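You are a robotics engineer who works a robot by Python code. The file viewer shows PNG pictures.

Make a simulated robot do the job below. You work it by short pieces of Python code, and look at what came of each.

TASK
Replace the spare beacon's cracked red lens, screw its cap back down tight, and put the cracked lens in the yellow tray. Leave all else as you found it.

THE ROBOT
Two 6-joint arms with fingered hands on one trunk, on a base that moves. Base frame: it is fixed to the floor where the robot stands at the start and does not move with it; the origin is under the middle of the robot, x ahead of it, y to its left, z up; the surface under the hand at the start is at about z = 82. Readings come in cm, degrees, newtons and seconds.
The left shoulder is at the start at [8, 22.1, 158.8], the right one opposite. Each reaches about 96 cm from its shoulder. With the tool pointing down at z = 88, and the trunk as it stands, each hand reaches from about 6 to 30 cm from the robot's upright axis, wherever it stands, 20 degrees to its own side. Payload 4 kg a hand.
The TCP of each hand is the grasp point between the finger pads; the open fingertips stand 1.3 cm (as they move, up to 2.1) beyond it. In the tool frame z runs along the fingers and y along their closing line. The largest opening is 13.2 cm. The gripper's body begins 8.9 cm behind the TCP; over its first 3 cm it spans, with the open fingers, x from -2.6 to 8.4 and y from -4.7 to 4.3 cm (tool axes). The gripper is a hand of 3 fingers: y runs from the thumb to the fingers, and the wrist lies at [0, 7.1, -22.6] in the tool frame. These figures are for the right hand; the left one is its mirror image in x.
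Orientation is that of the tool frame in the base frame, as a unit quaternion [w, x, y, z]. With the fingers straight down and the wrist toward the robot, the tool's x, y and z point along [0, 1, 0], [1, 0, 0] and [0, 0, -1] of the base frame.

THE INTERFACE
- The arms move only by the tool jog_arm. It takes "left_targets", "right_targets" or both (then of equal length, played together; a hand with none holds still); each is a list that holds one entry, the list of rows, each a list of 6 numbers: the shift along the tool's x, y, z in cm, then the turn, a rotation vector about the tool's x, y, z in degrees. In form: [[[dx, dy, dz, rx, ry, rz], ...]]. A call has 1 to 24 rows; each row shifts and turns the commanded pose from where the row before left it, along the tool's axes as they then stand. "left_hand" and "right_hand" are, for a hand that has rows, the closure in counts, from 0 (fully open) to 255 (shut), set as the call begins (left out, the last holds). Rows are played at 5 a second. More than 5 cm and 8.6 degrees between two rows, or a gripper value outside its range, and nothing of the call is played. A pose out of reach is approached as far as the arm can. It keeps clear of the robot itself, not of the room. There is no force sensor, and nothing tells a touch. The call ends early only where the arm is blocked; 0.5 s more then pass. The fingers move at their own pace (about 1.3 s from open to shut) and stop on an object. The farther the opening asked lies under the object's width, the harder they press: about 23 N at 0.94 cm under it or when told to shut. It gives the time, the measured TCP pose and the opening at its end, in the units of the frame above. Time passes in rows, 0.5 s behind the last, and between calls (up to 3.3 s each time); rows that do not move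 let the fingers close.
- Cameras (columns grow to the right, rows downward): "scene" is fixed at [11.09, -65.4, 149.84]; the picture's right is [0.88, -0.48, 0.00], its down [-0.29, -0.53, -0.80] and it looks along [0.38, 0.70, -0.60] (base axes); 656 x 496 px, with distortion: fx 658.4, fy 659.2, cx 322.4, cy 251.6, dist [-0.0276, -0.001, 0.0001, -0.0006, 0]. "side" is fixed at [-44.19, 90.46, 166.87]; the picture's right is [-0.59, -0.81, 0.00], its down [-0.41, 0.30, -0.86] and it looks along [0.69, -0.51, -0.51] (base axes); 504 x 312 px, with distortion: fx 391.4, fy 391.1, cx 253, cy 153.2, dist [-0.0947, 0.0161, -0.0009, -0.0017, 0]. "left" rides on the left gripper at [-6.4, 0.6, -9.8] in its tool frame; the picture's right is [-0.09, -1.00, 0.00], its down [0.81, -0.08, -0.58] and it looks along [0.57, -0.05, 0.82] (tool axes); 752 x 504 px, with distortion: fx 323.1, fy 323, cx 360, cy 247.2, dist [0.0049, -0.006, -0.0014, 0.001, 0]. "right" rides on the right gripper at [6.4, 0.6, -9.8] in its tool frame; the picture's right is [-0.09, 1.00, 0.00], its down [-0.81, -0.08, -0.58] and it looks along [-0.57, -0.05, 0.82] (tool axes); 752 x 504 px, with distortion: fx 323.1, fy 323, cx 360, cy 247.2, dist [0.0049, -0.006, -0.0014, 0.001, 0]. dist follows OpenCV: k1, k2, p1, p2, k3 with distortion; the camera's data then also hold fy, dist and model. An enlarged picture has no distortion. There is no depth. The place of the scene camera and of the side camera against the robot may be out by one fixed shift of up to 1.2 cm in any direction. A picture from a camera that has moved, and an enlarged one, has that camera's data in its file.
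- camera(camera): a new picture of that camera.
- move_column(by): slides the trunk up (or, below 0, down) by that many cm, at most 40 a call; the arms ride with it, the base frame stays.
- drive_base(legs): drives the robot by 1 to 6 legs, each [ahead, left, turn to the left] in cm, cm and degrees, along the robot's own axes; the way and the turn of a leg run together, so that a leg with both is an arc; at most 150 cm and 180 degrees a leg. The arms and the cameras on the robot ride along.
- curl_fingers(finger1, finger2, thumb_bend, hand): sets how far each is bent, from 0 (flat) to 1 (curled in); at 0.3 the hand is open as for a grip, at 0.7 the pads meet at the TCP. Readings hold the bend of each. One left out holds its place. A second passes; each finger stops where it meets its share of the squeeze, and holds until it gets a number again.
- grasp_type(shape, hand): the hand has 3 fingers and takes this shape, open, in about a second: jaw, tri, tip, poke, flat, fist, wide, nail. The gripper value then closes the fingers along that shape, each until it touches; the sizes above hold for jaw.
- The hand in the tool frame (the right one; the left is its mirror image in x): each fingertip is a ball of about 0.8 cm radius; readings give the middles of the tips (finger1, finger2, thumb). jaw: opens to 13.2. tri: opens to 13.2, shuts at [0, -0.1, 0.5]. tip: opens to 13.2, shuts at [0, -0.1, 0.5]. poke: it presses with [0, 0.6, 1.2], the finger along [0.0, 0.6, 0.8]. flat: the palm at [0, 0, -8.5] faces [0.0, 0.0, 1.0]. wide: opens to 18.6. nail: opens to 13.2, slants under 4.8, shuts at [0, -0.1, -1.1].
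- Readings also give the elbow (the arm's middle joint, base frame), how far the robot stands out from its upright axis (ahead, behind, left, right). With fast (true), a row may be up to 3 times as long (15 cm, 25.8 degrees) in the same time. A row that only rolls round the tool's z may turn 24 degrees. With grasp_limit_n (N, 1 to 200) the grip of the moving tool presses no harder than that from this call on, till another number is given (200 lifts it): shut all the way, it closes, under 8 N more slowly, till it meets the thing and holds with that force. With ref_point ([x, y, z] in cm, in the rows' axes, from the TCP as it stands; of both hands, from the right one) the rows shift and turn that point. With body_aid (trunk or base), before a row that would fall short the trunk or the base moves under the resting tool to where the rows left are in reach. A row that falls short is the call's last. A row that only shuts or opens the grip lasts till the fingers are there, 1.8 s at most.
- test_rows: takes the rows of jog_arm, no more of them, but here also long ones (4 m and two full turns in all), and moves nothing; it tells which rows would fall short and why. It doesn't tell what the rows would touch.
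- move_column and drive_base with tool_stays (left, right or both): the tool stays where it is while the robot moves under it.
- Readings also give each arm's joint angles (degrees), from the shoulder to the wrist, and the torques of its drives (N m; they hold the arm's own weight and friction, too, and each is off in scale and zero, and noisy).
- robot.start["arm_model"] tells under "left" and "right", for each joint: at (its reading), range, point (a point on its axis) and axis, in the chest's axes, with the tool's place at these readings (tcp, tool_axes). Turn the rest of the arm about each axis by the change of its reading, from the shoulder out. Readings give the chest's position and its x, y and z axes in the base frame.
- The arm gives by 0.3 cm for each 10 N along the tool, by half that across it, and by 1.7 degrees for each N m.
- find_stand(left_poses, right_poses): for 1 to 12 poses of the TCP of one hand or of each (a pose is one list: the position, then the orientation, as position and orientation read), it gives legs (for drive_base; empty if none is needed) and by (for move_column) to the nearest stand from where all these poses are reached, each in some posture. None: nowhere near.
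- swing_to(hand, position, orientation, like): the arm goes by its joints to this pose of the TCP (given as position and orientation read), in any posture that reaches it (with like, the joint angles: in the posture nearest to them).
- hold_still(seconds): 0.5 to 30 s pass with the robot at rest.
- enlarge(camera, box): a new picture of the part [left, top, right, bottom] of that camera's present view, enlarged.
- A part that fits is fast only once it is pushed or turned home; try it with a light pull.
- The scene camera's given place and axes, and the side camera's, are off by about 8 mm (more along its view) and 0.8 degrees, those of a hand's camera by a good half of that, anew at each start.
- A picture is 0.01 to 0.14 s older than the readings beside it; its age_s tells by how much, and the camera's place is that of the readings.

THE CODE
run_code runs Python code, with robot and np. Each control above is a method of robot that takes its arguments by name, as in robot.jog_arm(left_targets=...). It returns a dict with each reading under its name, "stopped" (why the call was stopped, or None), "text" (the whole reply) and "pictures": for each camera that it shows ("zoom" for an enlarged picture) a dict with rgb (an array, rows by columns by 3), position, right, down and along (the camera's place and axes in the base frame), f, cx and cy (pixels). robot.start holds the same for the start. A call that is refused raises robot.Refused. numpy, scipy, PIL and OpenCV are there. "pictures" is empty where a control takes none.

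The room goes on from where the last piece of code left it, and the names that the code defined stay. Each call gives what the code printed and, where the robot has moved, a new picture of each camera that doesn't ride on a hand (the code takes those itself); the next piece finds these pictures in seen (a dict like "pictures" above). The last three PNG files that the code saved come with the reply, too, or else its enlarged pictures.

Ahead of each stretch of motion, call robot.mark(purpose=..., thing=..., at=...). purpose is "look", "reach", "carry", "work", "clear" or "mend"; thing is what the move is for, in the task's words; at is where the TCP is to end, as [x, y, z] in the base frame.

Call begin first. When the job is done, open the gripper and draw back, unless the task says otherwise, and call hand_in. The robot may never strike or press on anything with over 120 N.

Request:
begin()

```text
The code runs in /workdir/runs/start0.
t: 0.0
left_position: [44.24, 59.44, 98.57]
left_orientation: [0.001, 0.707, 0.707, -0.001]
left_finger_gap: 13.21
left_shape: jaw
left_bend: [0.3, 0.3, 0.3]
left_fingertips: [[-1.15, 7.35, 0.44], [1.27, 7.45, 0.51], [0.02, -7.56, 0.42]]
left_joint angles: [40.8, 32.3, 0.0, 51.2, -27.1, -113.2, -44.9]
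left_joint torques: [-1.1, 16.65, 0.8, 6.88, -0.38, -0.49, -0.2]
left_elbow: [25.69, 37.33, 129.15]
right_position: [52.87, 5.28, 98.69]
right_orientation: [0.0, 0.707, 0.707, 0.001]
right_finger_gap: 13.19
right_shape: jaw
right_bend: [0.3, 0.3, 0.3]
right_fingertips: [[1.15, 7.46, 0.54], [-1.23, 7.37, 0.56], [0.02, -7.48, 0.42]]
right_joint angles: [-27.7, 36.3, 0.0, 44.3, 19.4, -115.6, 30.6]
right_joint torques: [1.03, 16.87, -1.88, 11.05, 0.47, -0.06, 0.18]
right_elbow: [30.23, -10.48, 130.78]
trunk travel left (down, up): [-84.0, 0.0]
robot x, y, heading: [0.43, -0.16, 0.2]
stands out: [66.6, 29.0, 65.0, 31.5]
chest position: [0.32, 0.25, 158.71]
chest axes: [[1.0, 0.0, -0.0029], [0.0, 1.0, -0.0018], [0.0029, 0.0018, 1.0]]
at 0 s; pictures: scene, side
```

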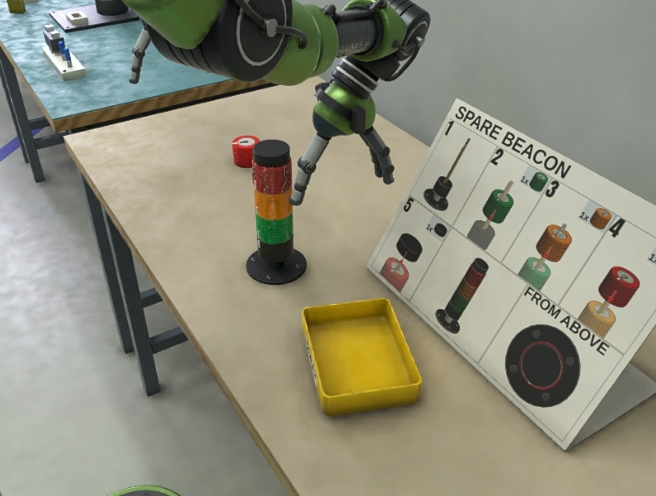

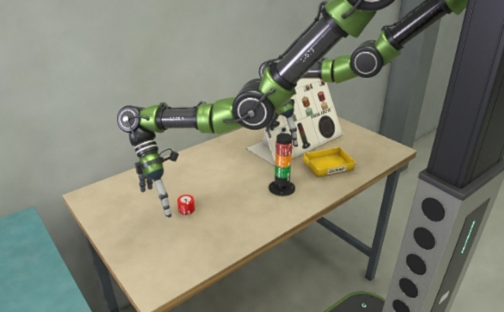

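```python
from PIL import Image
import json
def save(p,name):
    Image.fromarray(p['rgb'].astype(np.uint8)).save(name)
print(robot.start.keys())
print(robot.start['arm_model'])
r=robot.enlarge(camera='scene',box=[200,110,350,300]); save(r['pictures']['zoom'],'a.png'); print({k:v for k,v in r['pictures']['zoom'].items() if k!='rgb'}, r['pictures']['zoom']['rgb'].shape)
r=robot.enlarge(camera='scene',box=[360,90,656,330]); save(r['pictures']['zoom'],'b.png')
r=robot.enlarge(camera='scene',box=[360,220,656,460]); save(r['pictures']['zoom'],'c.png')
```

```text
dict_keys(['stopped', 'text', 't', 'left_position', 'left_orientation', 'left_finger_gap', 'left_shape', 'left_bend', 'left_fingertips', 'left_joint angles', 'left_joint torques', 'left_elbow', 'right_position', 'right_orientation', 'right_finger_gap', 'right_shape', 'right_bend', 'right_fingertips', 'right_joint angles', 'right_joint torques', 'right_elbow', 'trunk travel left (down, up)', 'robot x, y, heading', 'stands out', 'chest position', 'chest axes', 'pictures', 'arm_model'])
{'left': {'at': [40.81, 32.28, 0.0, 51.18, -27.14, -113.25, -44.94], 'range': [[-107.0, 107.0], [-66.0, 124.0], [0.0, 0.0], [2.0, 147.0], [-164.0, 164.0], [-115.0, 115.0], [-172.0, 172.0]], 'point': [[7.51, 21.79, 10.44], [7.54, 21.8, 0.07], [12.12, 25.75, -9.42], [25.21, 37.04, -29.52], [33.13, 43.87, -34.51], [50.63, 58.98, -37.08], [46.15, 58.99, -42.46]], 'axis': [[-0.0029, -0.0018, 1.0], [0.6535, -0.7569, 0.0006], [0.0, 0.0, 0.0], [0.6535, -0.7569, 0.0006], [-0.7523, -0.6495, 0.1105], [0.5436, -0.7067, -0.453], [0.639, -0.0015, 0.7692]], 'slides': [False, False, False, False, False, False, False], 'tcp': [43.67, 59.03, -59.67], 'tool_axes': [[-0.0003, 1.0, 0.0022], [1.0, 0.0003, 0.0049], [0.0049, 0.0023, -1.0]]}, 'right': {'at': [-27.74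, 36.26, 0.0, 44.26, 19.38, -115.64, 30.62], 'range': [[-107.0, 107.0], [-66.0, 124.0], [0.0, 0.0], [2.0, 147.0], [-164.0, 164.0], [-115.0, 115.0], [-172.0, 172.0]], 'point': [[7.51, -22.38, 10.36], [7.54, -22.36, 0.0], [13.46, -19.25, -9.05], [29.96, -10.57, -27.91], [38.98, -5.82, -33.42], [59.29, 4.86, -37.18], [54.82, 4.88, -42.56]], 'axis': [[0.0029, 0.0018, -1.0], [0.4655, -0.885, -0.0002], [0.0, 0.0, 0.0], [0.4655, -0.885, -0.0002], [0.8734, 0.4594, -0.1614], [0.3917, -0.8598, -0.3277], [-0.6388, 0.0023, -0.7694]], 'slides': [False, False, False, False, False, False, False], 'tcp': [52.34, 4.93, -59.77], 'tool_axes': [[0.0002, 1.0, 0.0028], [1.0, -0.0002, 0.0052], [0.0052, 0.0028, -1.0]]}}
{'position': array([ 11.09, -65.4 , 149.84]), 'right': array([ 0.8798, -0.4754,  0.    ]), 'down': array([-0.2857, -0.5288, -0.7992]), 'along': array([ 0.3799,  0.7031, -0.6011]), 'f': 1737.2, 'cx': 453.2, 'cy': 374.0, 'age_s': 0.034} (502, 656, 3)
at 0 s; pictures: a.png, b.png, c.png
```

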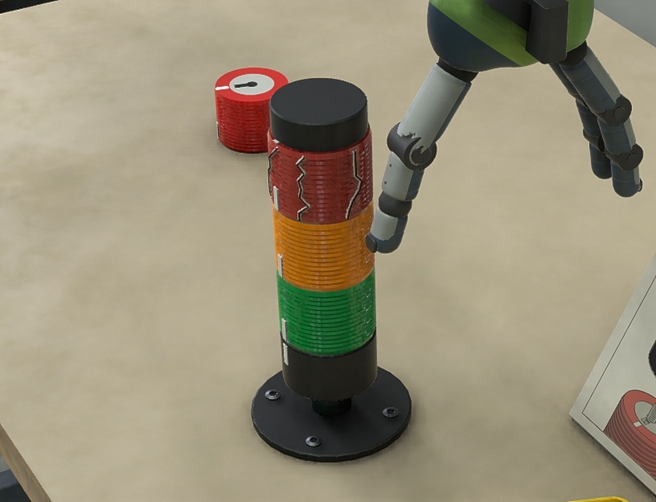

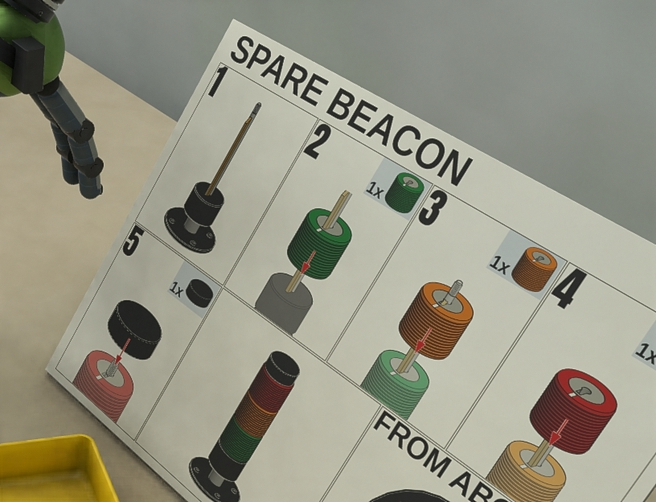

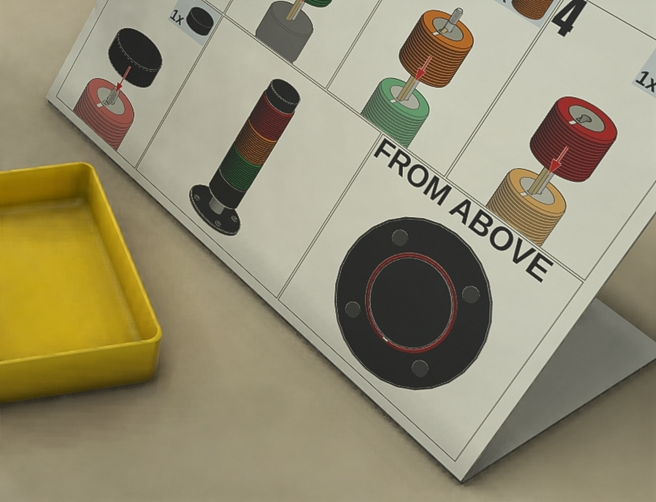

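```python
P={}
def zoom(cam,box,name):
    r=robot.enlarge(camera=cam,box=box); p=r['pictures']['zoom']; save(p,name+'.png'); P[name]=p; return p
def cam(c,name):
    r=robot.camera(camera=c); p=r['pictures'][c]; save(p,name+'.png'); P[name]=p; return p
cam('left','l0');cam('right','r0')
zoom('scene',[215,120,315,196],'s_top')
print({k:v for k,v in P['l0'].items() if k!='rgb'})
```

```text
{'position': array([ 44.89,  52.86, 108.32]), 'right': array([-0.9957, -0.0932,  0.0012]), 'down': array([-0.0757,  0.8157,  0.5735]), 'along': array([-0.0544,  0.571 , -0.8192]), 'f': 323.1, 'cx': 360.0, 'cy': 247.2, 'fy': 323.0, 'dist': array([ 0.0049, -0.006 , -0.0014,  0.001 ,  0.    ]), 'model': 'radial', 'age_s': 0.044}
at 0 s; pictures: l0.png, r0.png, s_top.png
```

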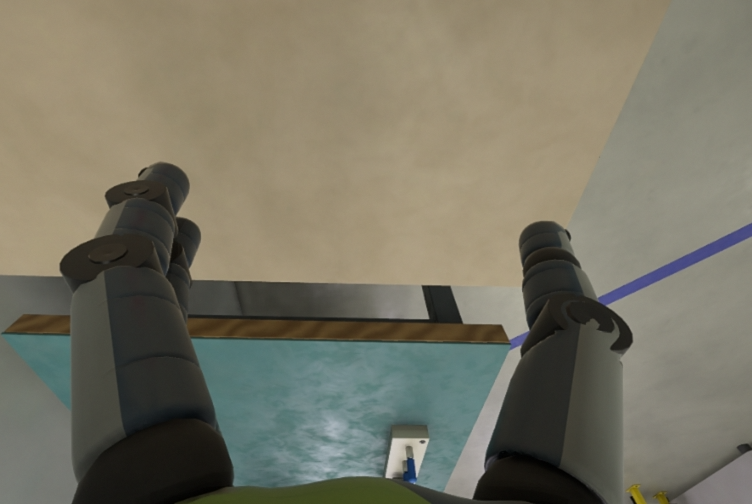

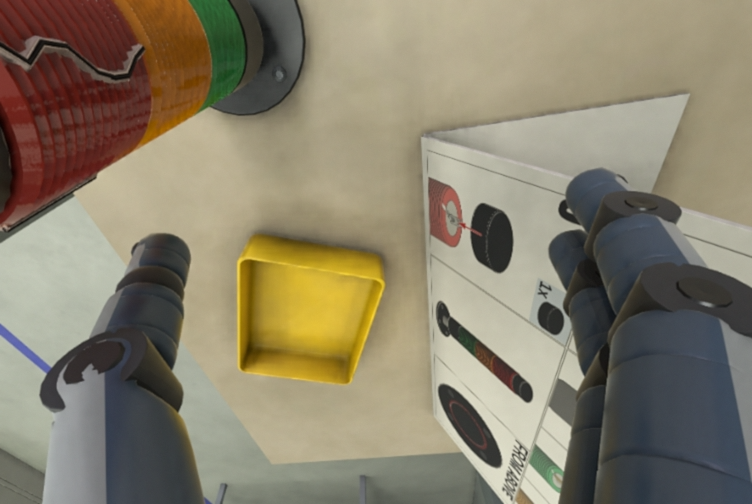

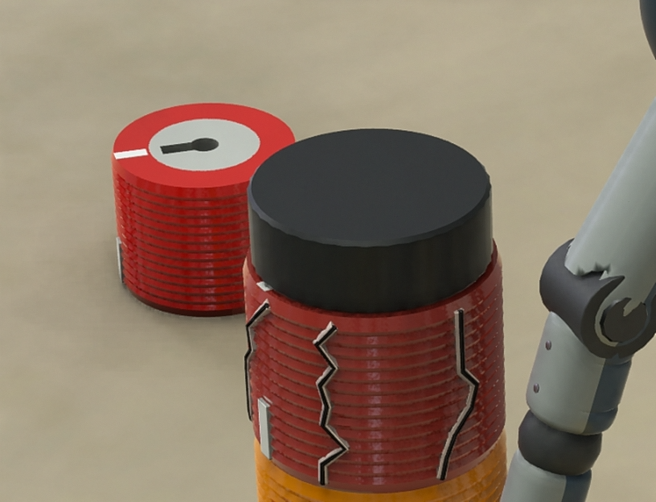

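```python
zoom('side',[250,120,334,204],'d_beacon')
zoom('side',[150,175,234,227],'d_lens')
zoom('side',[290,130,374,190],'d_tray')
for n in ['d_beacon','d_lens','d_tray','s_top']:
    print({k:v for k,v in P[n].items() if k!='rgb'},P[n]['rgb'].shape)
```

```text
{'position': array([-44.19,  90.46, 166.87]), 'right': array([-0.593 , -0.8052,  0.    ]), 'down': array([-0.4069,  0.2997, -0.8629]), 'along': array([ 0.6948, -0.5117, -0.5054]), 'f': 1446.4, 'cx': 106.8, 'cy': 123.3, 'age_s': 0.081} (313, 504, 3)
{'position': array([-44.19,  90.46, 166.87]), 'right': array([-0.593 , -0.8052,  0.    ]), 'down': array([-0.4069,  0.2997, -0.8629]), 'along': array([ 0.6948, -0.5117, -0.5054]), 'f': 2319.0, 'cx': 616.0, 'cy': -129.2, 'age_s': 0.081} (313, 504, 3)
{'position': array([-44.19,  90.46, 166.87]), 'right': array([-0.593 , -0.8052,  0.    ]), 'down': array([-0.4069,  0.2997, -0.8629]), 'along': array([ 0.6948, -0.5117, -0.5054]), 'f': 2015.1, 'cx': -158.6, 'cy': 120.6, 'age_s': 0.081} (313, 504, 3)
{'position': array([ 11.09, -65.4 , 149.84]), 'right': array([ 0.8798, -0.4754,  0.    ]), 'down': array([-0.2857, -0.5288, -0.7992]), 'along': array([ 0.3799,  0.7031, -0.6011]), 'f': 4310.2, 'cx': 704.2, 'cy': 863.6, 'age_s': 0.034} (502, 656, 3)
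at 0 s; pictures: d_beacon.png, d_lens.png, d_tray.png
```

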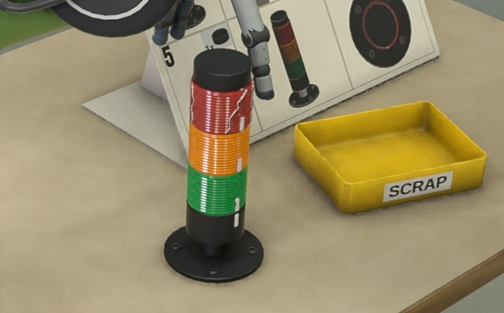

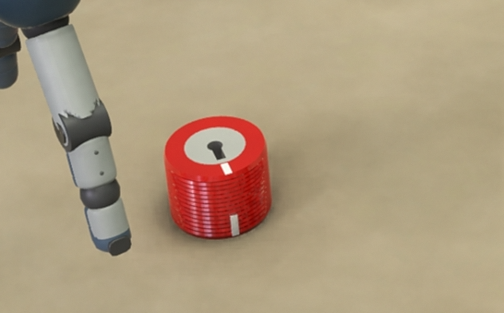

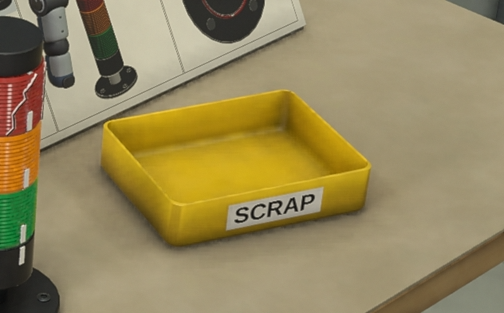

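```python
import cv2
from scipy.spatial.transform import Rotation as Rot
np.set_printoptions(precision=2,suppress=True,linewidth=150)
def KD(p):
    K=np.array([[p['f'],0,p['cx']],[0,p.get('fy',p['f']),p['cy']],[0,0,1]],float)
    d=np.array(p.get('dist',np.zeros(5)),float)
    return K,d
def RM(p):
    M=np.array([p['right'],p['down'],p['along']],float).T
    U,_,Vt=np.linalg.svd(M); return U@Vt
def ray(p,uv):
    K,d=KD(p)
    n=cv2.undistortPoints(np.array([[uv]],float),K,d)[0,0]
    v=RM(p)@np.array([n[0],n[1],1.]); return np.array(p['position'],float),v/np.linalg.norm(v)
def proj(p,X):
    K,d=KD(p); X=np.atleast_2d(np.array(X,float))
    Xc=(X-np.array(p['position']))@RM(p)
    return cv2.projectPoints(Xc,np.zeros(3),np.zeros(3),K,d)[0][:,0]
def onz(p,uv,z):
    o,v=ray(p,uv); return o+v*(z-o[2])/v[2]
def tri(obs):
    A=np.zeros((3,3));b=np.zeros(3);rs=[]
    for p,uv in obs:
        o,v=ray(p,uv);M=np.eye(3)-np.outer(v,v);A+=M;b+=M@o;rs.append((o,M))
    X=np.linalg.solve(A,b);return X,[round(float(np.linalg.norm(M@(X-o))),2) for o,M in rs]
zoom('scene',[200,110,350,300],'s_b')
zoom('scene',[280,280,440,430],'s_tray')
P['scene0']=robot.start['pictures']['scene'];P['side0']=robot.start['pictures']['side']
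print('cap top',tri([(P['s_top'],(370,187)),(P['d_beacon'],(222,62))]))
print('lens top',tri([(P['s_top'],(204,144)),(P['d_lens'],(215,146))]))
print('foot',tri([(P['s_b'],(331,410)),(P['d_beacon'],(214,256))]))
print('thumbR', tri([(P['s_b'],(384,240)),(P['d_beacon'],(263,90))]))
print(proj(P['s_b'],[52.87-7.48,5.28,98.69-.42]),proj(P['d_beacon'],[52.87-7.48,5.28,98.69-.42]))
print(proj(P['d_lens'],[44.24-7.56,59.44,98.57-.42]))
```

```text
cap top (array([ 44.51,  12.18, 104.73]), [0.33, 0.33])
lens top (array([53.9 , 46.5 , 87.73]), [0.36, 0.36])
foot (array([44.26, 12.45, 83.21]), [0.46, 0.46])
thumbR (array([45.3 ,  5.96, 99.23]), [0.19, 0.19])
[[389.75 263.47]] [[266.02  94.62]]
[[117.01 241.99]]
at 0 s; pictures: s_b.png, s_tray.png
```

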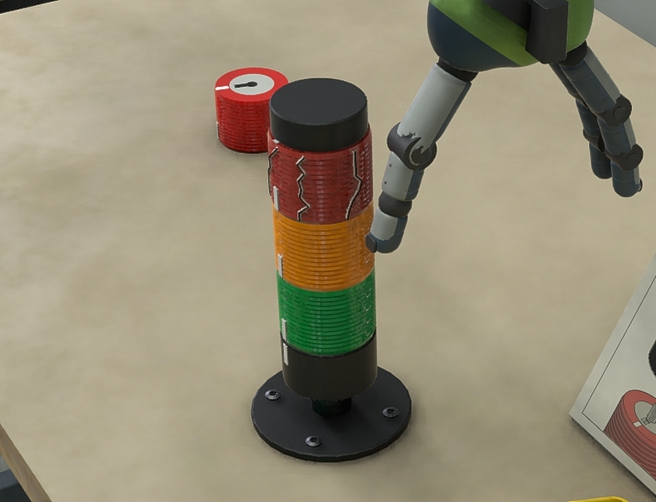

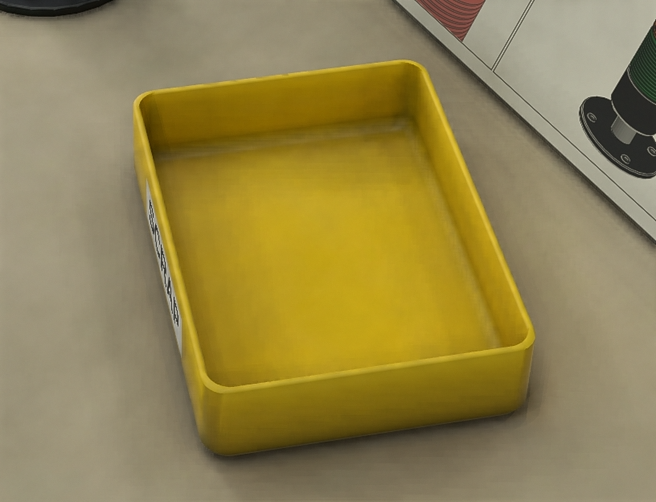

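```python
from scipy.optimize import least_squares
AM=robot.start['arm_model']
def fk(h,q,full=False):
    m=AM[h]; R=np.eye(3); t=np.zeros(3); pts=[]
    for i in range(7):
        p=np.array(m['point'][i]); pts.append(R@p+t)
        a=np.array(m['axis'][i],float)
        if np.linalg.norm(a)<.5: continue
        a/=np.linalg.norm(a)
        Ri=Rot.from_rotvec(a*np.radians(q[i]-m['at'][i])).as_matrix()
        t=R@(p-Ri@p)+t; R=R@Ri
    T=np.array(m['tool_axes']).T
    U,_,Vt=np.linalg.svd(T);T=U@Vt
    if full: return R@np.array(m['tcp'])+t,R@T,np.array(pts)
    return R@np.array(m['tcp'])+t,R@T
CH0=np.array(robot.start['chest position']); CA=np.array(robot.start['chest axes']).T
R0=np.array([[0,1,0],[1,0,0],[0,0,-1]],float).T
def Ryaw(a): return Rot.from_euler('z',a,degrees=True).as_matrix()@R0
IDX=[0,1,3,4,5,6]
def ik(h,pos,R,q0,dz=0,bounds=True):
    pc=CA.T@(np.array(pos)-(CH0+[0,0,dz])); Rc=CA.T@R
    rg=np.array(AM[h]['range'])[IDX]
    def f(x):
        q=np.zeros(7);q[IDX]=x
        p,Rr=fk(h,q)
        return np.r_[p-pc,Rot.from_matrix(Rr@Rc.T).as_rotvec()*30]
    x0=np.array(q0,float)[IDX]
    if bounds:
        s=least_squares(f,np.clip(x0,rg[:,0]+.01,rg[:,1]-.01),bounds=(rg[:,0],rg[:,1]))
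    else: s=least_squares(f,x0,method='lm')
    q=np.zeros(7);q[IDX]=s.x
    return q,np.linalg.norm(s.fun)
for h in ['left','right']:
    p,R=fk(h,robot.start[h+'_joint angles']); print(CA@p+CH0,robot.start[h+'_position'])
for dz in [0,-10,-20]:
  print('dz',dz)
  for sgn in [1,-1]:
    q=robot.start['right_joint angles']
    for a in range(0,331,10):
        q,e=ik('right',[44.4,11.8,103],Ryaw(sgn*a),q,dz,bounds=False)
        if a%30==0: print(sgn*a,q.round(0),round(e,2))
```

```text
[43.87 59.19 98.83] [44.24, 59.44, 98.57]
[52.57  5.09 98.83] [52.87, 5.28, 98.69]
dz 0
0 [ -38.   28.    0.   66.   28. -123.   47.] 0.0
30 [ -41.   31.    0.   61.   10. -131.   15.] 0.0
60 [ -45.   31.    0.   61.  -13. -130.  -20.] 0.0
90 [ -48.   27.    0.   67.  -30. -122.  -51.] 0.0
120 [ -50.   22.    0.   75.  -39. -108.  -78.] 0.0
150 [ -51.   16.    0.   84.  -39.  -91. -103.] 0.0
180 [ -49.   11.    0.   91.  -30.  -75. -130.] 0.0
210 [ -45.    8.    0.   94.  -11.  -64. -164.] 0.0
240 [ -40.    8.    0.   94.   14.  -64. -202.] 0.0
270 [ -36.   11.    0.   90.   32.  -77. -234.] 0.0
300 [ -35.   17.    0.   82.   40.  -94. -261.] 0.0
330 [ -35.   23.    0.   74.   39. -110. -285.] 0.0
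0 [ -38.   28.    0.   66.   28. -123.   47.] 0.0
-30 [ -35.   23.    0.   74.   39. -110.   75.] 0.0
-60 [-35.  17.   0.  82.  40. -94.  99.] 0.0
-90 [-36.  11.   0.  90.  32. -77. 126.] 0.0
-120 [-40.   8.   0.  94.  14. -64. 158.] 0.0
-150 [-45.   8.   0.  94. -11. -64. 196.] 0.0
-180 [-49.  11.   0.  91. -30. -75. 230.] 0.0
-210 [-51.  16.   0.  84. -39. -91. 257.] 0.0
-240 [ -50.   22.    0.   75.  -39. -108.  282.] 0.0
-270 [ -48.   27.    0.   67.  -30. -122.  309.] 0.0
-300 [ -45.   31.    0.   61.  -13. -130.  340.] 0.0
-330 [ -41.   31.    0.   61.   10. -131.  375.] 0.0
dz -10
0 [ -38.   29.    0.   80.   35. -137.   58.] 0.0
30 [ -41.   32.    0.   76.   13. -146.   20.] 0.0
60 [ -45.   32.    0.   76.  -17. -145.  -26.] 0.0
90 [ -48.   29.    0.   81.  -37. -135.  -63.] 0.0
120 [ -50.   24.    0.   88.  -44. -120.  -90.] 0.0
150 [ -51.   19.    0.   96.  -41. -104. -113.] 0.0
180 [ -49.   14.    0.  103.  -29.  -89. -138.] 0.0
210 [ -45.   11.    0.  107.  -10.  -79. -167.] 0.0
240 [ -40.   12.    0.  107.   13.  -80. -198.] 0.0
270 [ -36.   15.    0.  102.   31.  -91. -226.] 0.0
300 [ -35.   20.    0.   95.   42. -106. -250.] 0.0
330 [ -35.   25.    0.   87.   44. -122. -274.] 0.0
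0 [ -38.   29.    0.   80.   35. -137.   58.] 0.0
-30 [ -35.   25.    0.   87.   44. -122.   86.] 0.0
-60 [ -35.   20.    0.   95.   42. -106.  110.] 0.0
-90 [-36.  15.   0. 102.  31. -91. 134.] 0.0
-120 [-40.  12.   0. 107.  13. -80. 162.] 0.0
-150 [-45.  11.   0. 107. -10. -79. 193.] 0.0
-180 [-49.  14.   0. 103. -29. -89. 222.] 0.0
-210 [ -51.   19.    0.   96.  -41. -104.  247.] 0.0
-240 [ -50.   24.    0.   88.  -44. -120.  270.] 0.0
-270 [ -48.   29.    0.   81.  -37. -135.  297.] 0.0
-300 [ -45.   32.    0.   76.  -17. -145.  334.] 0.0
-330 [ -41.   32.    0.   76.   13. -146.  380.] 0.0
dz -20
0 [ -38.   35.    0.   88.   47. -147.   73.] 0.0
30 [ -41.   37.    0.   84.   21. -159.   28.] 0.0
60 [ -45.   37.    0.   85.  -27. -158.  -37.] 0.0
90 [ -48.   34.    0.   89.  -49. -145.  -77.] 0.0
120 [ -50.   30.    0.   96.  -51. -130. -103.] 0.0
150 [ -51.   26.    0.  104.  -44. -114. -124.] 0.0
180 [ -49.   21.    0.  111.  -30. -102. -145.] 0.0
210 [ -45.   19.    0.  115.  -10.  -95. -169.] 0.0
240 [ -40.   19.    0.  115.   13.  -96. -194.] 0.0
270 [ -36.   22.    0.  110.   32. -104. -218.] 0.0
300 [ -35.   26.    0.  103.   46. -116. -239.] 0.0
330 [ -35.   31.    0.   95.   52. -132. -261.] 0.0
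0 [ -38.   35.    0.   88.   47. -147.   73.] 0.0
-30 [ -35.   31.    0.   95.   52. -132.   99.] 0.0
-60 [ -35.   26.    0.  103.   46. -116.  121.] 0.0
-90 [ -36.   22.    0.  110.   32. -104.  142.] 0.0
-120 [-40.  19.   0. 115.  13. -96. 166.] 0.0
-150 [-45.  19.   0. 115. -10. -95. 191.] 0.0
-180 [ -49.   21.    0.  111.  -30. -102.  215.] 0.0
-210 [ -51.   26.    0.  104.  -44. -114.  236.] 0.0
-240 [ -50.   30.    0.   96.  -51. -130.  257.] 0.0
-270 [ -48.   34.    0.   89.  -49. -145.  283.] 0.0
-300 [ -45.   37.    0.   85.  -27. -158.  323.] 0.0
-330 [ -41.   37.    0.   84.   21. -159.  388.] 0.0
at 0 s; pictures: none, as the robot has not moved
```

```python
def scan(h,pos,dz,q0,a0,step=10):
    out={}
    for sgn in [1,-1]:
        q=q0
        for a in range(0,200,step):
            q,e=ik(h,pos,Ryaw(a0+sgn*a),q,dz,bounds=False)
            out[a0+sgn*a]=(q,e)
    return out
rg=np.array(AM['right']['range'])
for (bx,by) in [(0,0),(-8,0),(-12,0),(-15,0),(-18,0),(-21,0),(0,-12),(0,-16),(0,-20),(-8,-10)]:
    o=scan('right',np.array([44.4-bx,11.8-by,103]),0,robot.start['right_joint angles'],40)
    ok=[a for a in sorted(o) if o[a][1]<.05 and np.all(o[a][0][IDX]>rg[IDX,0]) and np.all(o[a][0][IDX]<rg[IDX,1])]
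    print(bx,by,'j6min',round(min(o[a][0][5] for a in o),1),'j6max',round(max(o[a][0][5] for a in o),1),'elbow min',round(min(o[a][0][3] for a in o),1),'err',round(max(o[a][1] for a in o),2),ok)
```

```text
0 0 j6min -131.2 j6max -62.3 elbow min 60.2 err 0.0 [-130, -120, -110, -100, -90, -80, -70, -60, -50, -40, -30, 110, 120, 130, 140, 150, 160, 170, 180, 190, 200, 210]
-8 0 j6min -117.9 j6max -59.1 elbow min 29.9 err 0.0 [-130, -120, -110, -100, -90, -80, -70, -60, -50, -40, -30, -20, -10, 80, 90, 100, 110, 120, 130, 140, 150, 160, 170, 180, 190, 200, 210]
-12 0 j6min -107.7 j6max -9.3 elbow min -49.9 err 1.57 []
-15 0 j6min -106.4 j6max -4.5 elbow min -43.1 err 3.34 [-40]
-18 0 j6min -105.0 j6max -51.0 elbow min 12.1 err 5.16 [-140, -130, -120, -110, -100, -90, -80, -70, 130, 140, 150, 160, 170, 180, 190, 200]
-21 0 j6min -103.6 j6max -7.8 elbow min -25.2 err 7.01 [150, 160, 170, 180, 190, 200]
0 -12 j6min -108.1 j6max -9.8 elbow min -51.4 err 1.21 []
0 -16 j6min -106.3 j6max -4.4 elbow min -42.6 err 3.46 [130]
0 -20 j6min -104.5 j6max -49.8 elbow min 12.1 err 5.8 [-110, -100, -90, -80, -70, -60, -50, 160, 170, 180, 190, 200, 210, 220, 230]
-8 -10 j6min -105.9 j6max 10.5 elbow min -40.5 err 3.94 [130, 140, 150, 160, 170, 180, 190, 200, 210]
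at 0 s; pictures: none, as the robot has not moved
```

```python
zoom('scene',[280,130,410,228],'s_rf')
zoom('scene',[90,10,200,94],'s_lf')
zoom('side',[120,140,220,230],'d_lf')
def q2R(q): return Rot.from_quat([q[1],q[2],q[3],q[0]]).as_matrix()
def tips(r,h): return np.array(r[h+'_position'])+np.array(r[h+'_fingertips'])@q2R(r[h+'_orientation']).T
from PIL import ImageDraw
def overlay(p,pts,name,rad=None,scale=1,curves=()):
    im=Image.fromarray(p['rgb'].astype(np.uint8)); 
    if scale!=1: im=im.resize((im.width*scale,im.height*scale),Image.BICUBIC)
    d=ImageDraw.Draw(im)
    for X in pts:
        u=(proj(p,X)[0]+.5)*scale-.5; r=2
        if rad: r=rad*p['f']/((np.array(X)-p['position'])@p['along'])*scale
        d.ellipse([u[0]-r,u[1]-r,u[0]+r,u[1]+r],outline=(0,255,255))
    for c in curves:
        for u in (proj(p,c)+.5)*scale-.5: d.point([u[0],u[1]],fill=(0,255,255))
    im.save(name)
overlay(P['s_rf'],tips(robot.start,'right'),'a.png',.8)
overlay(P['d_lf'],tips(robot.start,'left'),'b.png',.8)
overlay(P['r0'],tips(robot.start,'right'),'c.png',.8)
```

```text
at 0 s; pictures: a.png, b.png, c.png
```

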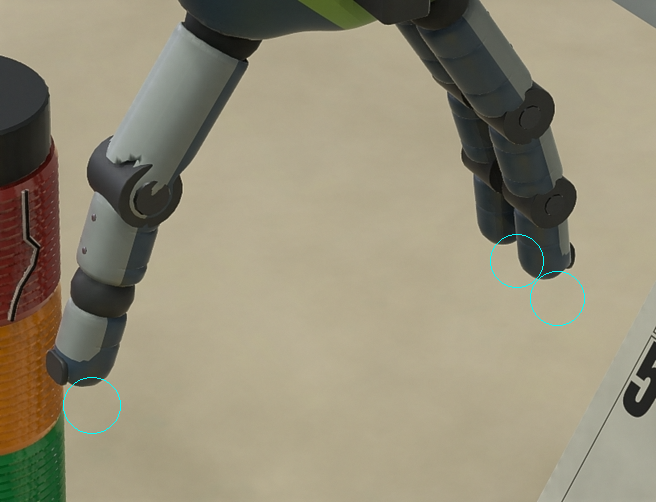

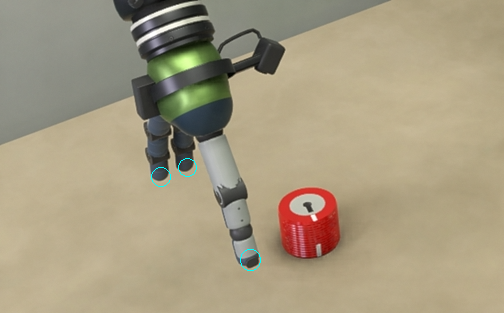

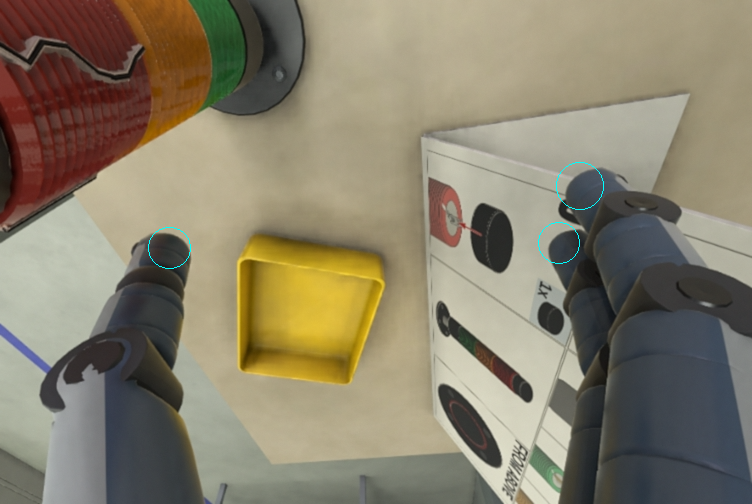

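```python
zoom('right',[170,0,350,120],'r0_foot')
zoom('right',[390,100,600,240],'r0_card')
zoom('scene',[350,190,480,290],'s_card')
```

```text
at 0 s; pictures: r0_foot.png, r0_card.png, s_card.png
```

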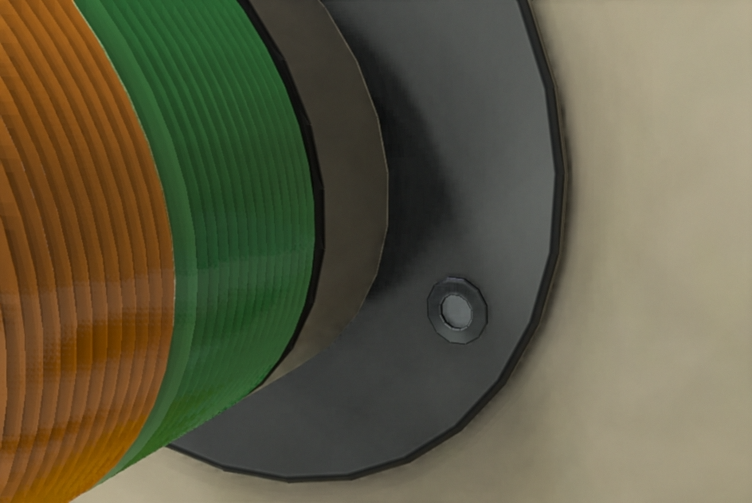

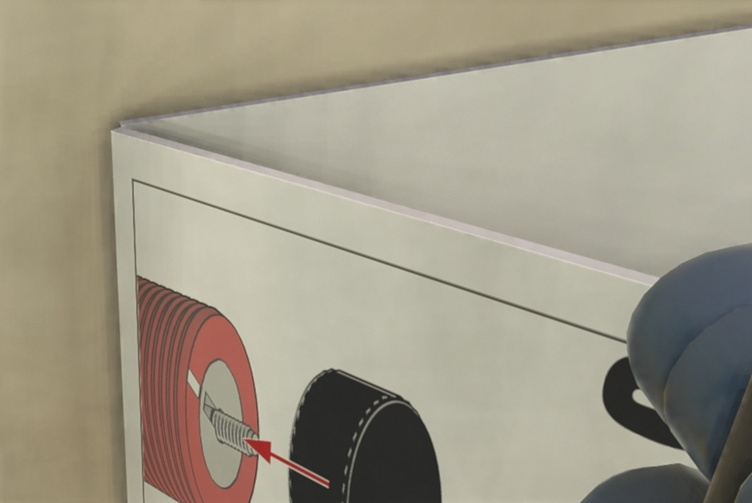

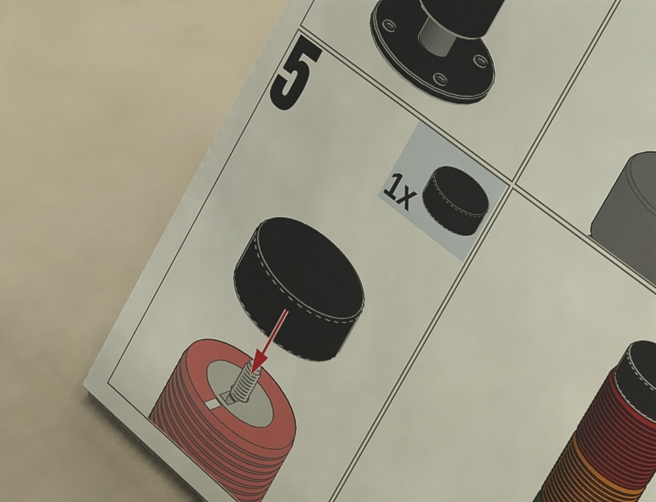

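View /workdir/runs/start0/s_lf.png

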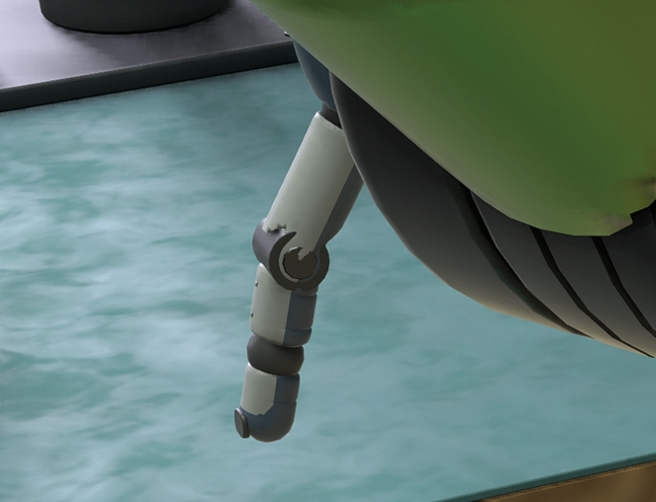

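```python
CAMOF={}
def camof(n):
    if n in CAMOF: return CAMOF[n]
    p=P[n]
    if np.allclose(p['position'],P['scene0']['position']): return 'scene'
    if np.allclose(p['position'],P['side0']['position']): return 'side'
    return 'left' if n.startswith('l') else 'right'
CAL={c:np.zeros(6) for c in ['scene','side','left','right']}
def cor(n,cal=None):
    cal=cal or CAL
    p=dict(P[n]); c=cal[camof(n)]; M=RM(p)
    p['position']=np.array(p['position'])+M@c[:3]
    M=M@Rot.from_rotvec(np.radians(c[3:])).as_matrix()
    p['right'],p['down'],p['along']=M.T
    return p
TR=tips(robot.start,'right');TL=tips(robot.start,'left')
# known points: (pic, uv, X, sigma cm)
KN=[('s_rf',(83,358),TR[2],.12),('s_rf',(545,252),TR[1],.12),('s_rf',(503,218),TR[0],.12),
    ('s_lf',(271,417),TL[2],.12),('d_lf',(248,257),TL[2],.15),('d_lf',(160,173),TL[1],.15),('d_lf',(186,163),TL[0],.15),
    ('d_beacon',(263,90),TR[2],.15),
    ('r0',(163,257),TR[2],.15),('r0',(592,195),TR[0],.15),('r0',(571,252),TR[1],.15)]
FE={'cap':[('s_top',(370,187)),('d_beacon',(222,62))],
    'lens':[('s_top',(204,144)),('d_lens',(215,146))],
    'cardc':[('s_card',(83,384)),('r0_card',(112,130))],
    'cardi':[('s_card',(108,383)),('r0_card',(133,180))],
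    'arrow':[('s_card',(286,311)),('r0_card',(329,484))],
    'cardback':[('r0',(689,94)),('d_beacon',(83,105))],
    'screwA':[('s_b',(391,411)),('r0_foot',(456,311))],
    'screwB':[('s_b',(313,440)),('d_beacon',(252,249))],
    'screwC':[('s_b',(272,394)),('d_beacon',(213,270))],
    'tabc':[('scene0',(65,136)),('side0',(131,318))][:1],
   }
def BA(KN,FE,fs=.04,extra=None,verbose=True):
    names=[k for k in FE if len(FE[k])>1]; cs=list(CAL)
    X0=[tri([(cor(n),uv) for n,uv in FE[k]])[0] for k in names]
    pr={'scene':[.6,.6,.9,.5,.5,.5],'side':[.6,.6,.9,.5,.5,.5],'left':[.3,.3,.4,.3,.3,.3],'right':[.3,.3,.4,.3,.3,.3]}
    nr={}
    def nrm(n,uv):
        if (n,uv) not in nr:
            K,d=KD(P[n]); nr[(n,uv)]=cv2.undistortPoints(np.array([[uv]],float),K,d)[0,0]
        return nr[(n,uv)]
    def f(x,rep=False):
        cal={c:x[6*i:6*i+6] for i,c in enumerate(cs)}
        C={}
        def res(n,uv,X):
            if n not in C:
                p=cor(n,cal); C[n]=(p['position'],np.array([p['right'],p['down'],p['along']]))
            Xc=C[n][1]@(X-C[n][0]); return Xc[:2]-nrm(n,uv)*Xc[2]
        out=[cal[c]/pr[c] for c in cs]
        for n,uv,X,s in KN:
            r=res(n,uv,X); out.append(r/s)
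            if rep: print('K',n,r)
        for i,k in enumerate(names):
            X=x[24+3*i:27+3*i]
            rr=[res(n,uv,X) for n,uv in FE[k]]
            out+= [r/fs for r in rr]
            if rep: print(k,X,np.linalg.norm(rr,axis=1))
        return np.concatenate(out)
    s=least_squares(f,np.r_[np.concatenate([CAL[c] for c in cs]),np.ravel(X0)],loss='soft_l1',f_scale=2)
    if verbose: f(s.x,True)
    for i,c in enumerate(cs): CAL[c]=s.x[6*i:6*i+6]
    print(CAL)
    return {k:s.x[24+3*i:27+3*i] for i,k in enumerate(names)}
X=BA(KN,FE)
for uv in [(140,95),(421,62),(533,343),(207,391)]: print('tray',onz(cor('s_tray'),uv,85.5))
for uv in [(105,122),(288,91),(370,167),(175,204)]: print('tray',onz(cor('d_tray'),uv,85.5))
```

```text
K s_rf [-0.02 -0.03]
K s_rf [0.   0.11]
K s_rf [0.07 0.02]
K s_lf [-0.09  0.05]
K d_lf [ 0.03 -0.11]
K d_lf [-0.04 -0.03]
K d_lf [-0.01 -0.01]
K d_beacon [0.06 0.11]
K r0 [-0.02 -0.  ]
K r0 [ 0.1  -0.08]
K r0 [ 0. -0.]
cap [ 44.58  11.59 103.82] [0.01 0.01]
lens [54.03 46.14 86.57] [0.01 0.01]
cardc [57.16  3.96 82.65] [0. 0.]
cardi [57.52  3.04 83.2 ] [0.01 0.01]
arrow [60.7  -1.74 88.2 ] [0. 0.]
cardback [76.24  5.04 82.35] [0.01 0.01]
screwA [47.41  9.13 82.83] [0.01 0.01]
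screwB [41.96  8.74 82.89] [0. 0.]
screwC [41.6  14.11 82.85] [0. 0.]
{'scene': array([ 0.27,  1.14, -0.88, -0.16,  0.05, -0.35]), 'side': array([ 0.28, -0.1 , -0.24, -0.19, -0.04, -0.09]), 'left': array([ 0.,  0., -0., -0., -0., -0.]), 'right': array([-0.03, -0.34,  0.57, -0.05, -0.22, -0.04])}
tray [42.13 -3.18 85.5 ]
tray [54.07 -7.05 85.5 ]
tray [ 49.02 -22.78  85.5 ]
tray [ 36.89 -19.01  85.5 ]
tray [54.3  -8.35 85.5 ]
tray [ 49.14 -23.82  85.5 ]
tray [ 37.28 -20.12  85.5 ]
tray [42.35 -4.37 85.5 ]
at 0 s; pictures: none, as the robot has not moved
```

```python
def circ(c,r,n=180): 
    a=np.linspace(0,2*np.pi,n,endpoint=False); return np.c_[c[0]+r*np.cos(a),c[1]+r*np.sin(a),np.full(n,c[2])]
L=X['lens'];B=np.array([44.55,11.6])
for n,uv in [('s_top',(116,156)),('s_top',(146,152)),('s_top',(162,150)),('d_lens',(228,174)),('d_lens',(224,163))]:
    d=onz(cor(n),uv,L[2])-L; print(n,d,np.degrees(np.arctan2(d[1],d[0])),np.linalg.norm(d))
def oncyl(p,uv,c,r):
    o,v=ray(p,uv); d=o[:2]-c[:2]; a=v[:2]@v[:2]; b=2*d@v[:2]; cc=d@d-r*r
    t=(-b-np.sqrt(max(b*b-4*a*cc,0)))/(2*a); Xx=o+t*v; return Xx,np.degrees(np.arctan2(Xx[1]-c[1],Xx[0]-c[0]))
for n,uv in [('s_top',(264,402)),('s_top',(264,458)),('d_beacon',(244,124)),('d_beacon',(241,165)),('d_beacon',(238,205)),('d_beacon',(236,220))]:
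    print(n,oncyl(cor(n),uv,B,2.85))
for uv in [(375,246),(375,313),(375,488)]: print(oncyl(cor('s_top'),uv,B,2.6 if uv[1]<400 else 2.8))
for uv in [(323,224),(326,291),(329,356),(331,401)]: print(oncyl(cor('s_b'),uv,B,2.8))
print(tri([(cor('s_tray'),(140,95)),(cor('d_tray'),(175,204))]),tri([(cor('s_tray'),(533,343)),(cor('d_tray'),(288,91))]))
print('card top',tri([(cor('scene0'),(457,99)),(cor('side0'),(262,66))]))
overlay(cor('s_top'),[],'a.png',scale=2,curves=[circ([*X['cap'][:2],103.82],2.5),circ([*B,101.9],2.6),circ([*B,101.9],2.8),circ([*B,97.6],2.8),circ(L,2.8),circ(L-[0,0,4.3],2.8)])
```

```text
s_top [-2.72  0.51  0.  ] 169.34367792339833 2.770338438091767
s_top [-1.8   0.33  0.  ] 169.7330214633163 1.8338008511894381
s_top [-1.32  0.22  0.  ] 170.5332501471148 1.3350752620696218
d_lens [-2.7   0.62  0.  ] 167.0670055004071 2.7725607168768445
d_lens [-1.68  0.33  0.  ] 168.96442417818963 1.712711518691753
s_top (array([41.7 , 11.48, 99.17]), np.float64(-177.4982296801013))
s_top (array([41.7 , 11.7 , 97.57]), np.float64(178.0527870398063))
d_beacon (array([41.77, 10.96, 98.25]), np.float64(-167.05514570426345))
d_beacon (array([41.75, 11.07, 93.77]), np.float64(-169.19826248199723))
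d_beacon (array([41.73, 11.18, 89.25]), np.float64(-171.47914184382228))
d_beacon (array([41.71, 11.35, 87.58]), np.float64(-174.9093761144597))
(array([ 43.6 ,   9.18, 103.78]), np.float64(-111.52134065748754))
(array([ 43.53,   9.21, 102.12]), np.float64(-113.00372944797711))
(array([43.29,  9.1 , 97.75]), np.float64(-116.76188830234892))
(array([43.41,  9.04, 97.66]), np.float64(-114.01423932223634))
(array([43.4 ,  9.05, 93.14]), np.float64(-114.17917521506266))
(array([43.4 ,  9.05, 88.5 ]), np.float64(-114.24071529963237))
(array([43.39,  9.05, 85.14]), np.float64(-114.37964914283438))
(array([41.82, -3.75, 86.04]), [0.04, 0.04]) (array([ 48.66, -23.16,  86.  ]), [0.06, 0.06])
card top (array([ 69.68,   0.03, 115.54]), [4.56, 4.56])
at 0 s; pictures: a.png
```

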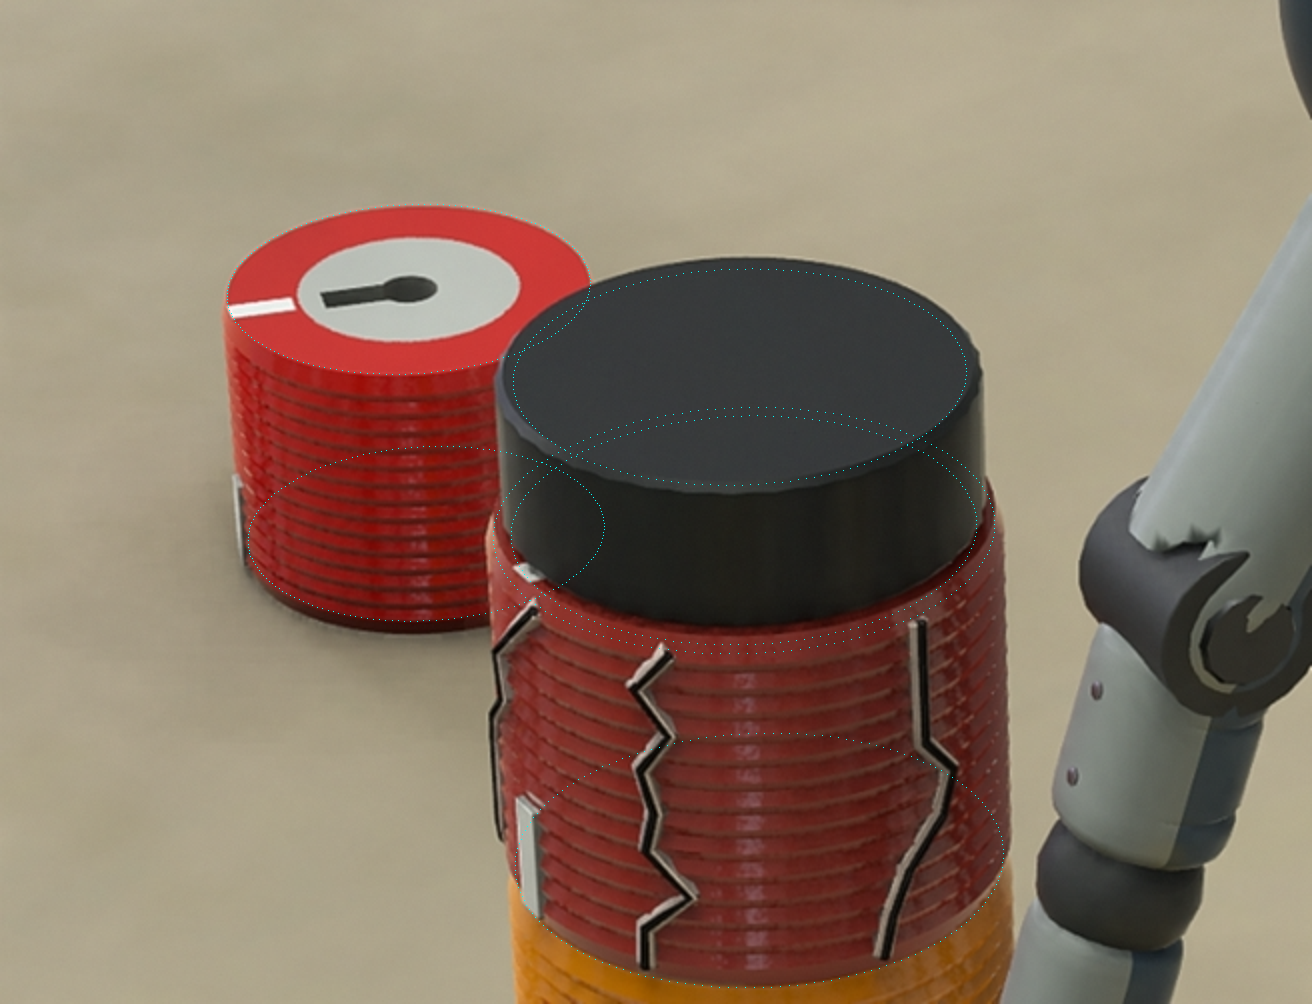

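```python
from scipy.interpolate import PchipInterpolator
last=robot.start
def pose(h,r=None):
    r=r or last; return np.array(r[h+'_position'],float),q2R(r[h+'_orientation'])
def yawof(R): return np.degrees(np.arctan2(R[1,1],R[0,1]))
def tiltof(R): return np.degrees(np.array([R[0,2],R[1,2]]))
def rows_of(p0,Rs,poses):
    rows=[]
    for p,R in poses:
        rows.append([float(v) for v in np.r_[Rs.T@(p-p0),Rot.from_matrix(Rs.T@R).as_rotvec(degrees=True)].round(4)]); p0,Rs=p,R
    return rows
def path(h,keys,start=None):
    """keys: list of (row index, pos, yaw); smooth through them; tilt of the start pose is faded out"""
    p0,Rs=start or pose(h); y0=yawof(Rs)
    y0+=360*np.round((keys[0][2]-y0)/360)
    t=[0]+[k[0] for k in keys]; V=np.array([np.r_[p0,y0]]+[np.r_[k[1],k[2]] for k in keys])
    I=PchipInterpolator(t,V); e=Rot.from_matrix(Rs@Ryaw(y0).T).as_rotvec(); n=t[-1]
    poses=[(I(i)[:3],Rot.from_rotvec(e*max(0,1-i/min(n,4))).as_matrix()@Ryaw(I(i)[3])) for i in range(1,n+1)]
    rows=rows_of(p0,Rs,poses); a=np.array(rows)
    print(h,'rows',n,'max step',np.linalg.norm(a[:,:3],axis=1).max().round(2),np.linalg.norm(a[:,3:],axis=1).max().round(2))
    return rows,poses
def show(r,hs=('left','right')):
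    global last; last=r
    print('t',r['t'],'stopped',r['stopped'],'base',r['robot x, y, heading'],'chest',r['chest position'])
    for h in hs:
        p,R=pose(h,r); print(h,p,'yaw',round(yawof(R),2),'tilt',tiltof(R),'gap',r[h+'_finger_gap'],'tips',r[h+'_fingertips'],'\n   q',r[h+'_joint angles'],'tau',r[h+'_joint torques'])
    if r['stopped']: print(r['text'])
rows,poses=path('right',[(6,[53.4,5.8,104.5],-46),(15,[54.0,11.6,109],-115)])
q=last['right_joint angles']
for p,R in poses:
    q,e=ik('right',p,R,q,bounds=False); print(p,round(yawof(R)),q.round(0))
print(robot.test_rows(right_targets=[rows])['text'])
for bx in [-9,-9.5,-10]:
    o=scan('right',np.array([44.55-bx,11.6,104.3]),0,robot.start['right_joint angles'],40)
    print(bx,'j6min',round(min(o[a][0][5] for a in o),1),'elbow min',round(min(o[a][0][3] for a in o),1),[(a,round(o[a][0][6])) for a in (-130,-120,200,210)])
```

```text
right rows 15 max step 1.14 7.67
[52.97  5.3  99.83] -8 [ -27.   36.    0.   47.   24. -115.   38.]
[ 53.06   5.35 100.92] -15 [ -26.   34.    0.   52.   28. -115.   47.]
[ 53.15   5.43 101.96] -23 [ -26.   32.    0.   56.   32. -114.   55.]
[ 53.24   5.54 102.91] -31 [ -25.   31.    0.   60.   35. -112.   63.]
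[ 53.32   5.66 103.76] -38 [ -25.   29.    0.   64.   38. -110.   71.]
[ 53.4   5.8 104.5] -46 [ -24.   28.    0.   68.   39. -107.   78.]
[ 53.48   6.02 105.17] -54 [ -24.   27.    0.   71.   40. -104.   86.]
[ 53.55   6.37 105.81] -61 [ -24.   25.    0.   74.   41. -100.   93.]
[ 53.62   6.84 106.42] -69 [-25.  24.   0.  77.  40. -96. 100.]
[ 53.69   7.43 106.99] -77 [-26.  23.   0.  79.  39. -92. 107.]
[ 53.76   8.12 107.52] -84 [-26.  23.   0.  81.  37. -88. 115.]
[ 53.82   8.89 107.99] -92 [-28.  22.   0.  83.  34. -84. 122.]
[ 53.89   9.73 108.4 ] -100 [-29.  22.   0.  84.  31. -80. 130.]
[ 53.94  10.64 108.74] -107 [-31.  21.   0.  85.  26. -76. 139.]
[ 54.   11.6 109. ] -115 [-32.  21.   0.  86.  21. -73. 147.]
right hand would fall short: row 1 (row 1: joint 5 at its end (1 is at the shoulder); short by 0.7 cm and 4.0 degrees; another posture of the arm reaches the last pose; with body_aid the robot looks for a place from which the rows are in reach)
right fingertips at the last pose, as now bent (base frame): [[51.9, 4.3, 108.5], [49.7, 5.3, 108.5], [57.1, 18.3, 108.6]]
-9 j6min -118.4 elbow min 28.7 [(-130, 163), (-120, 151), (200, -159), (210, -172)]
-9.5 j6min -116.4 elbow min 24.1 [(-130, 162), (-120, 150), (200, -159), (210, -172)]
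-10 j6min -114.3 elbow min 15.7 [(-130, 162), (-120, 150), (200, -160), (210, -172)]
at 0 s; pictures: scene, side
```

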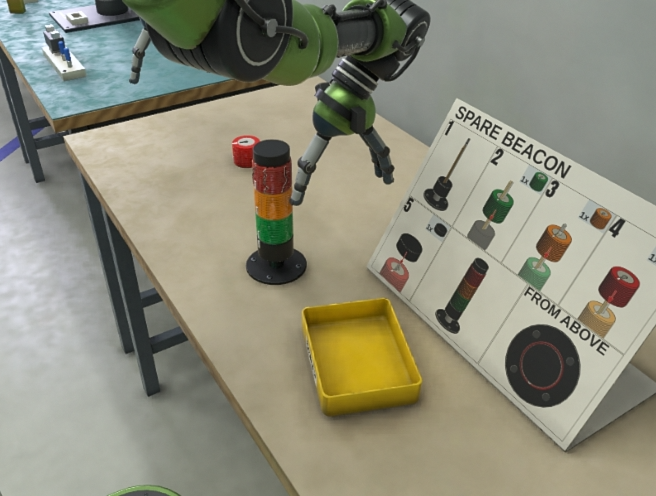

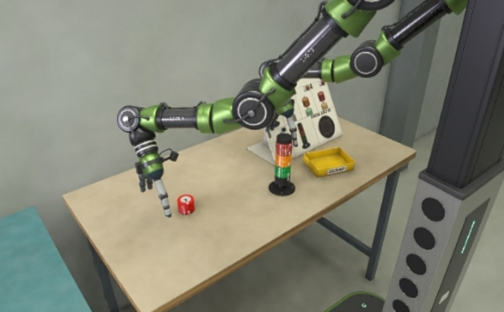

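```python
p0,Rs=pose('right')
for pos,yw in [([55,5.3,98.7],0),([57,5.3,98.7],0),([55,5.3,98.7],-8),([56,6,99],-8),([53,5.3,99],-16),([53,5.3,99],-24),([53,5.3,99],-32)]:
    q,e=ik('right',np.array(pos)-[.3,.19,-.14],Ryaw(yw),last['right_joint angles'],bounds=False)
    t=robot.test_rows(right_targets=[rows_of(p0,Rs,[(np.array(pos,float),Ryaw(yw))])])['text']
    print(pos,yw,q.round(1),t.split('\n')[0][:150])
```

```text
[55, 5.3, 98.7] 0 [ -26.8   42.9    0.    32.2   18.1 -111.    27.8] every row is in reach
[57, 5.3, 98.7] 0 [ -26.    53.2    0.    12.1   16.7 -101.5   23.9] right hand would fall short: row 1 (row 1: the arm is stretched; short by 0.7 cm and 0.0 degrees; no clear posture reaches the last pose from here; it
[55, 5.3, 98.7] -8 [ -26.    41.     0.    35.8   22.5 -110.1   35.4] every row is in reach
[56, 6, 99] -8 [ -26.2   45.6    0.    27.7   22.1 -106.8   34.2] every row is in reach
[53, 5.3, 99] -16 [ -26.1   33.8    0.    49.1   27.7 -112.3   46. ] every row is in reach
[53, 5.3, 99] -24 [ -25.4   32.1    0.    52.    31.2 -109.7   53.4] every row is in reach
[53, 5.3, 99] -32 [ -24.8   30.3    0.    55.    34.2 -106.7   60.6] every row is in reach
at 0 s; pictures: scene, side
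```

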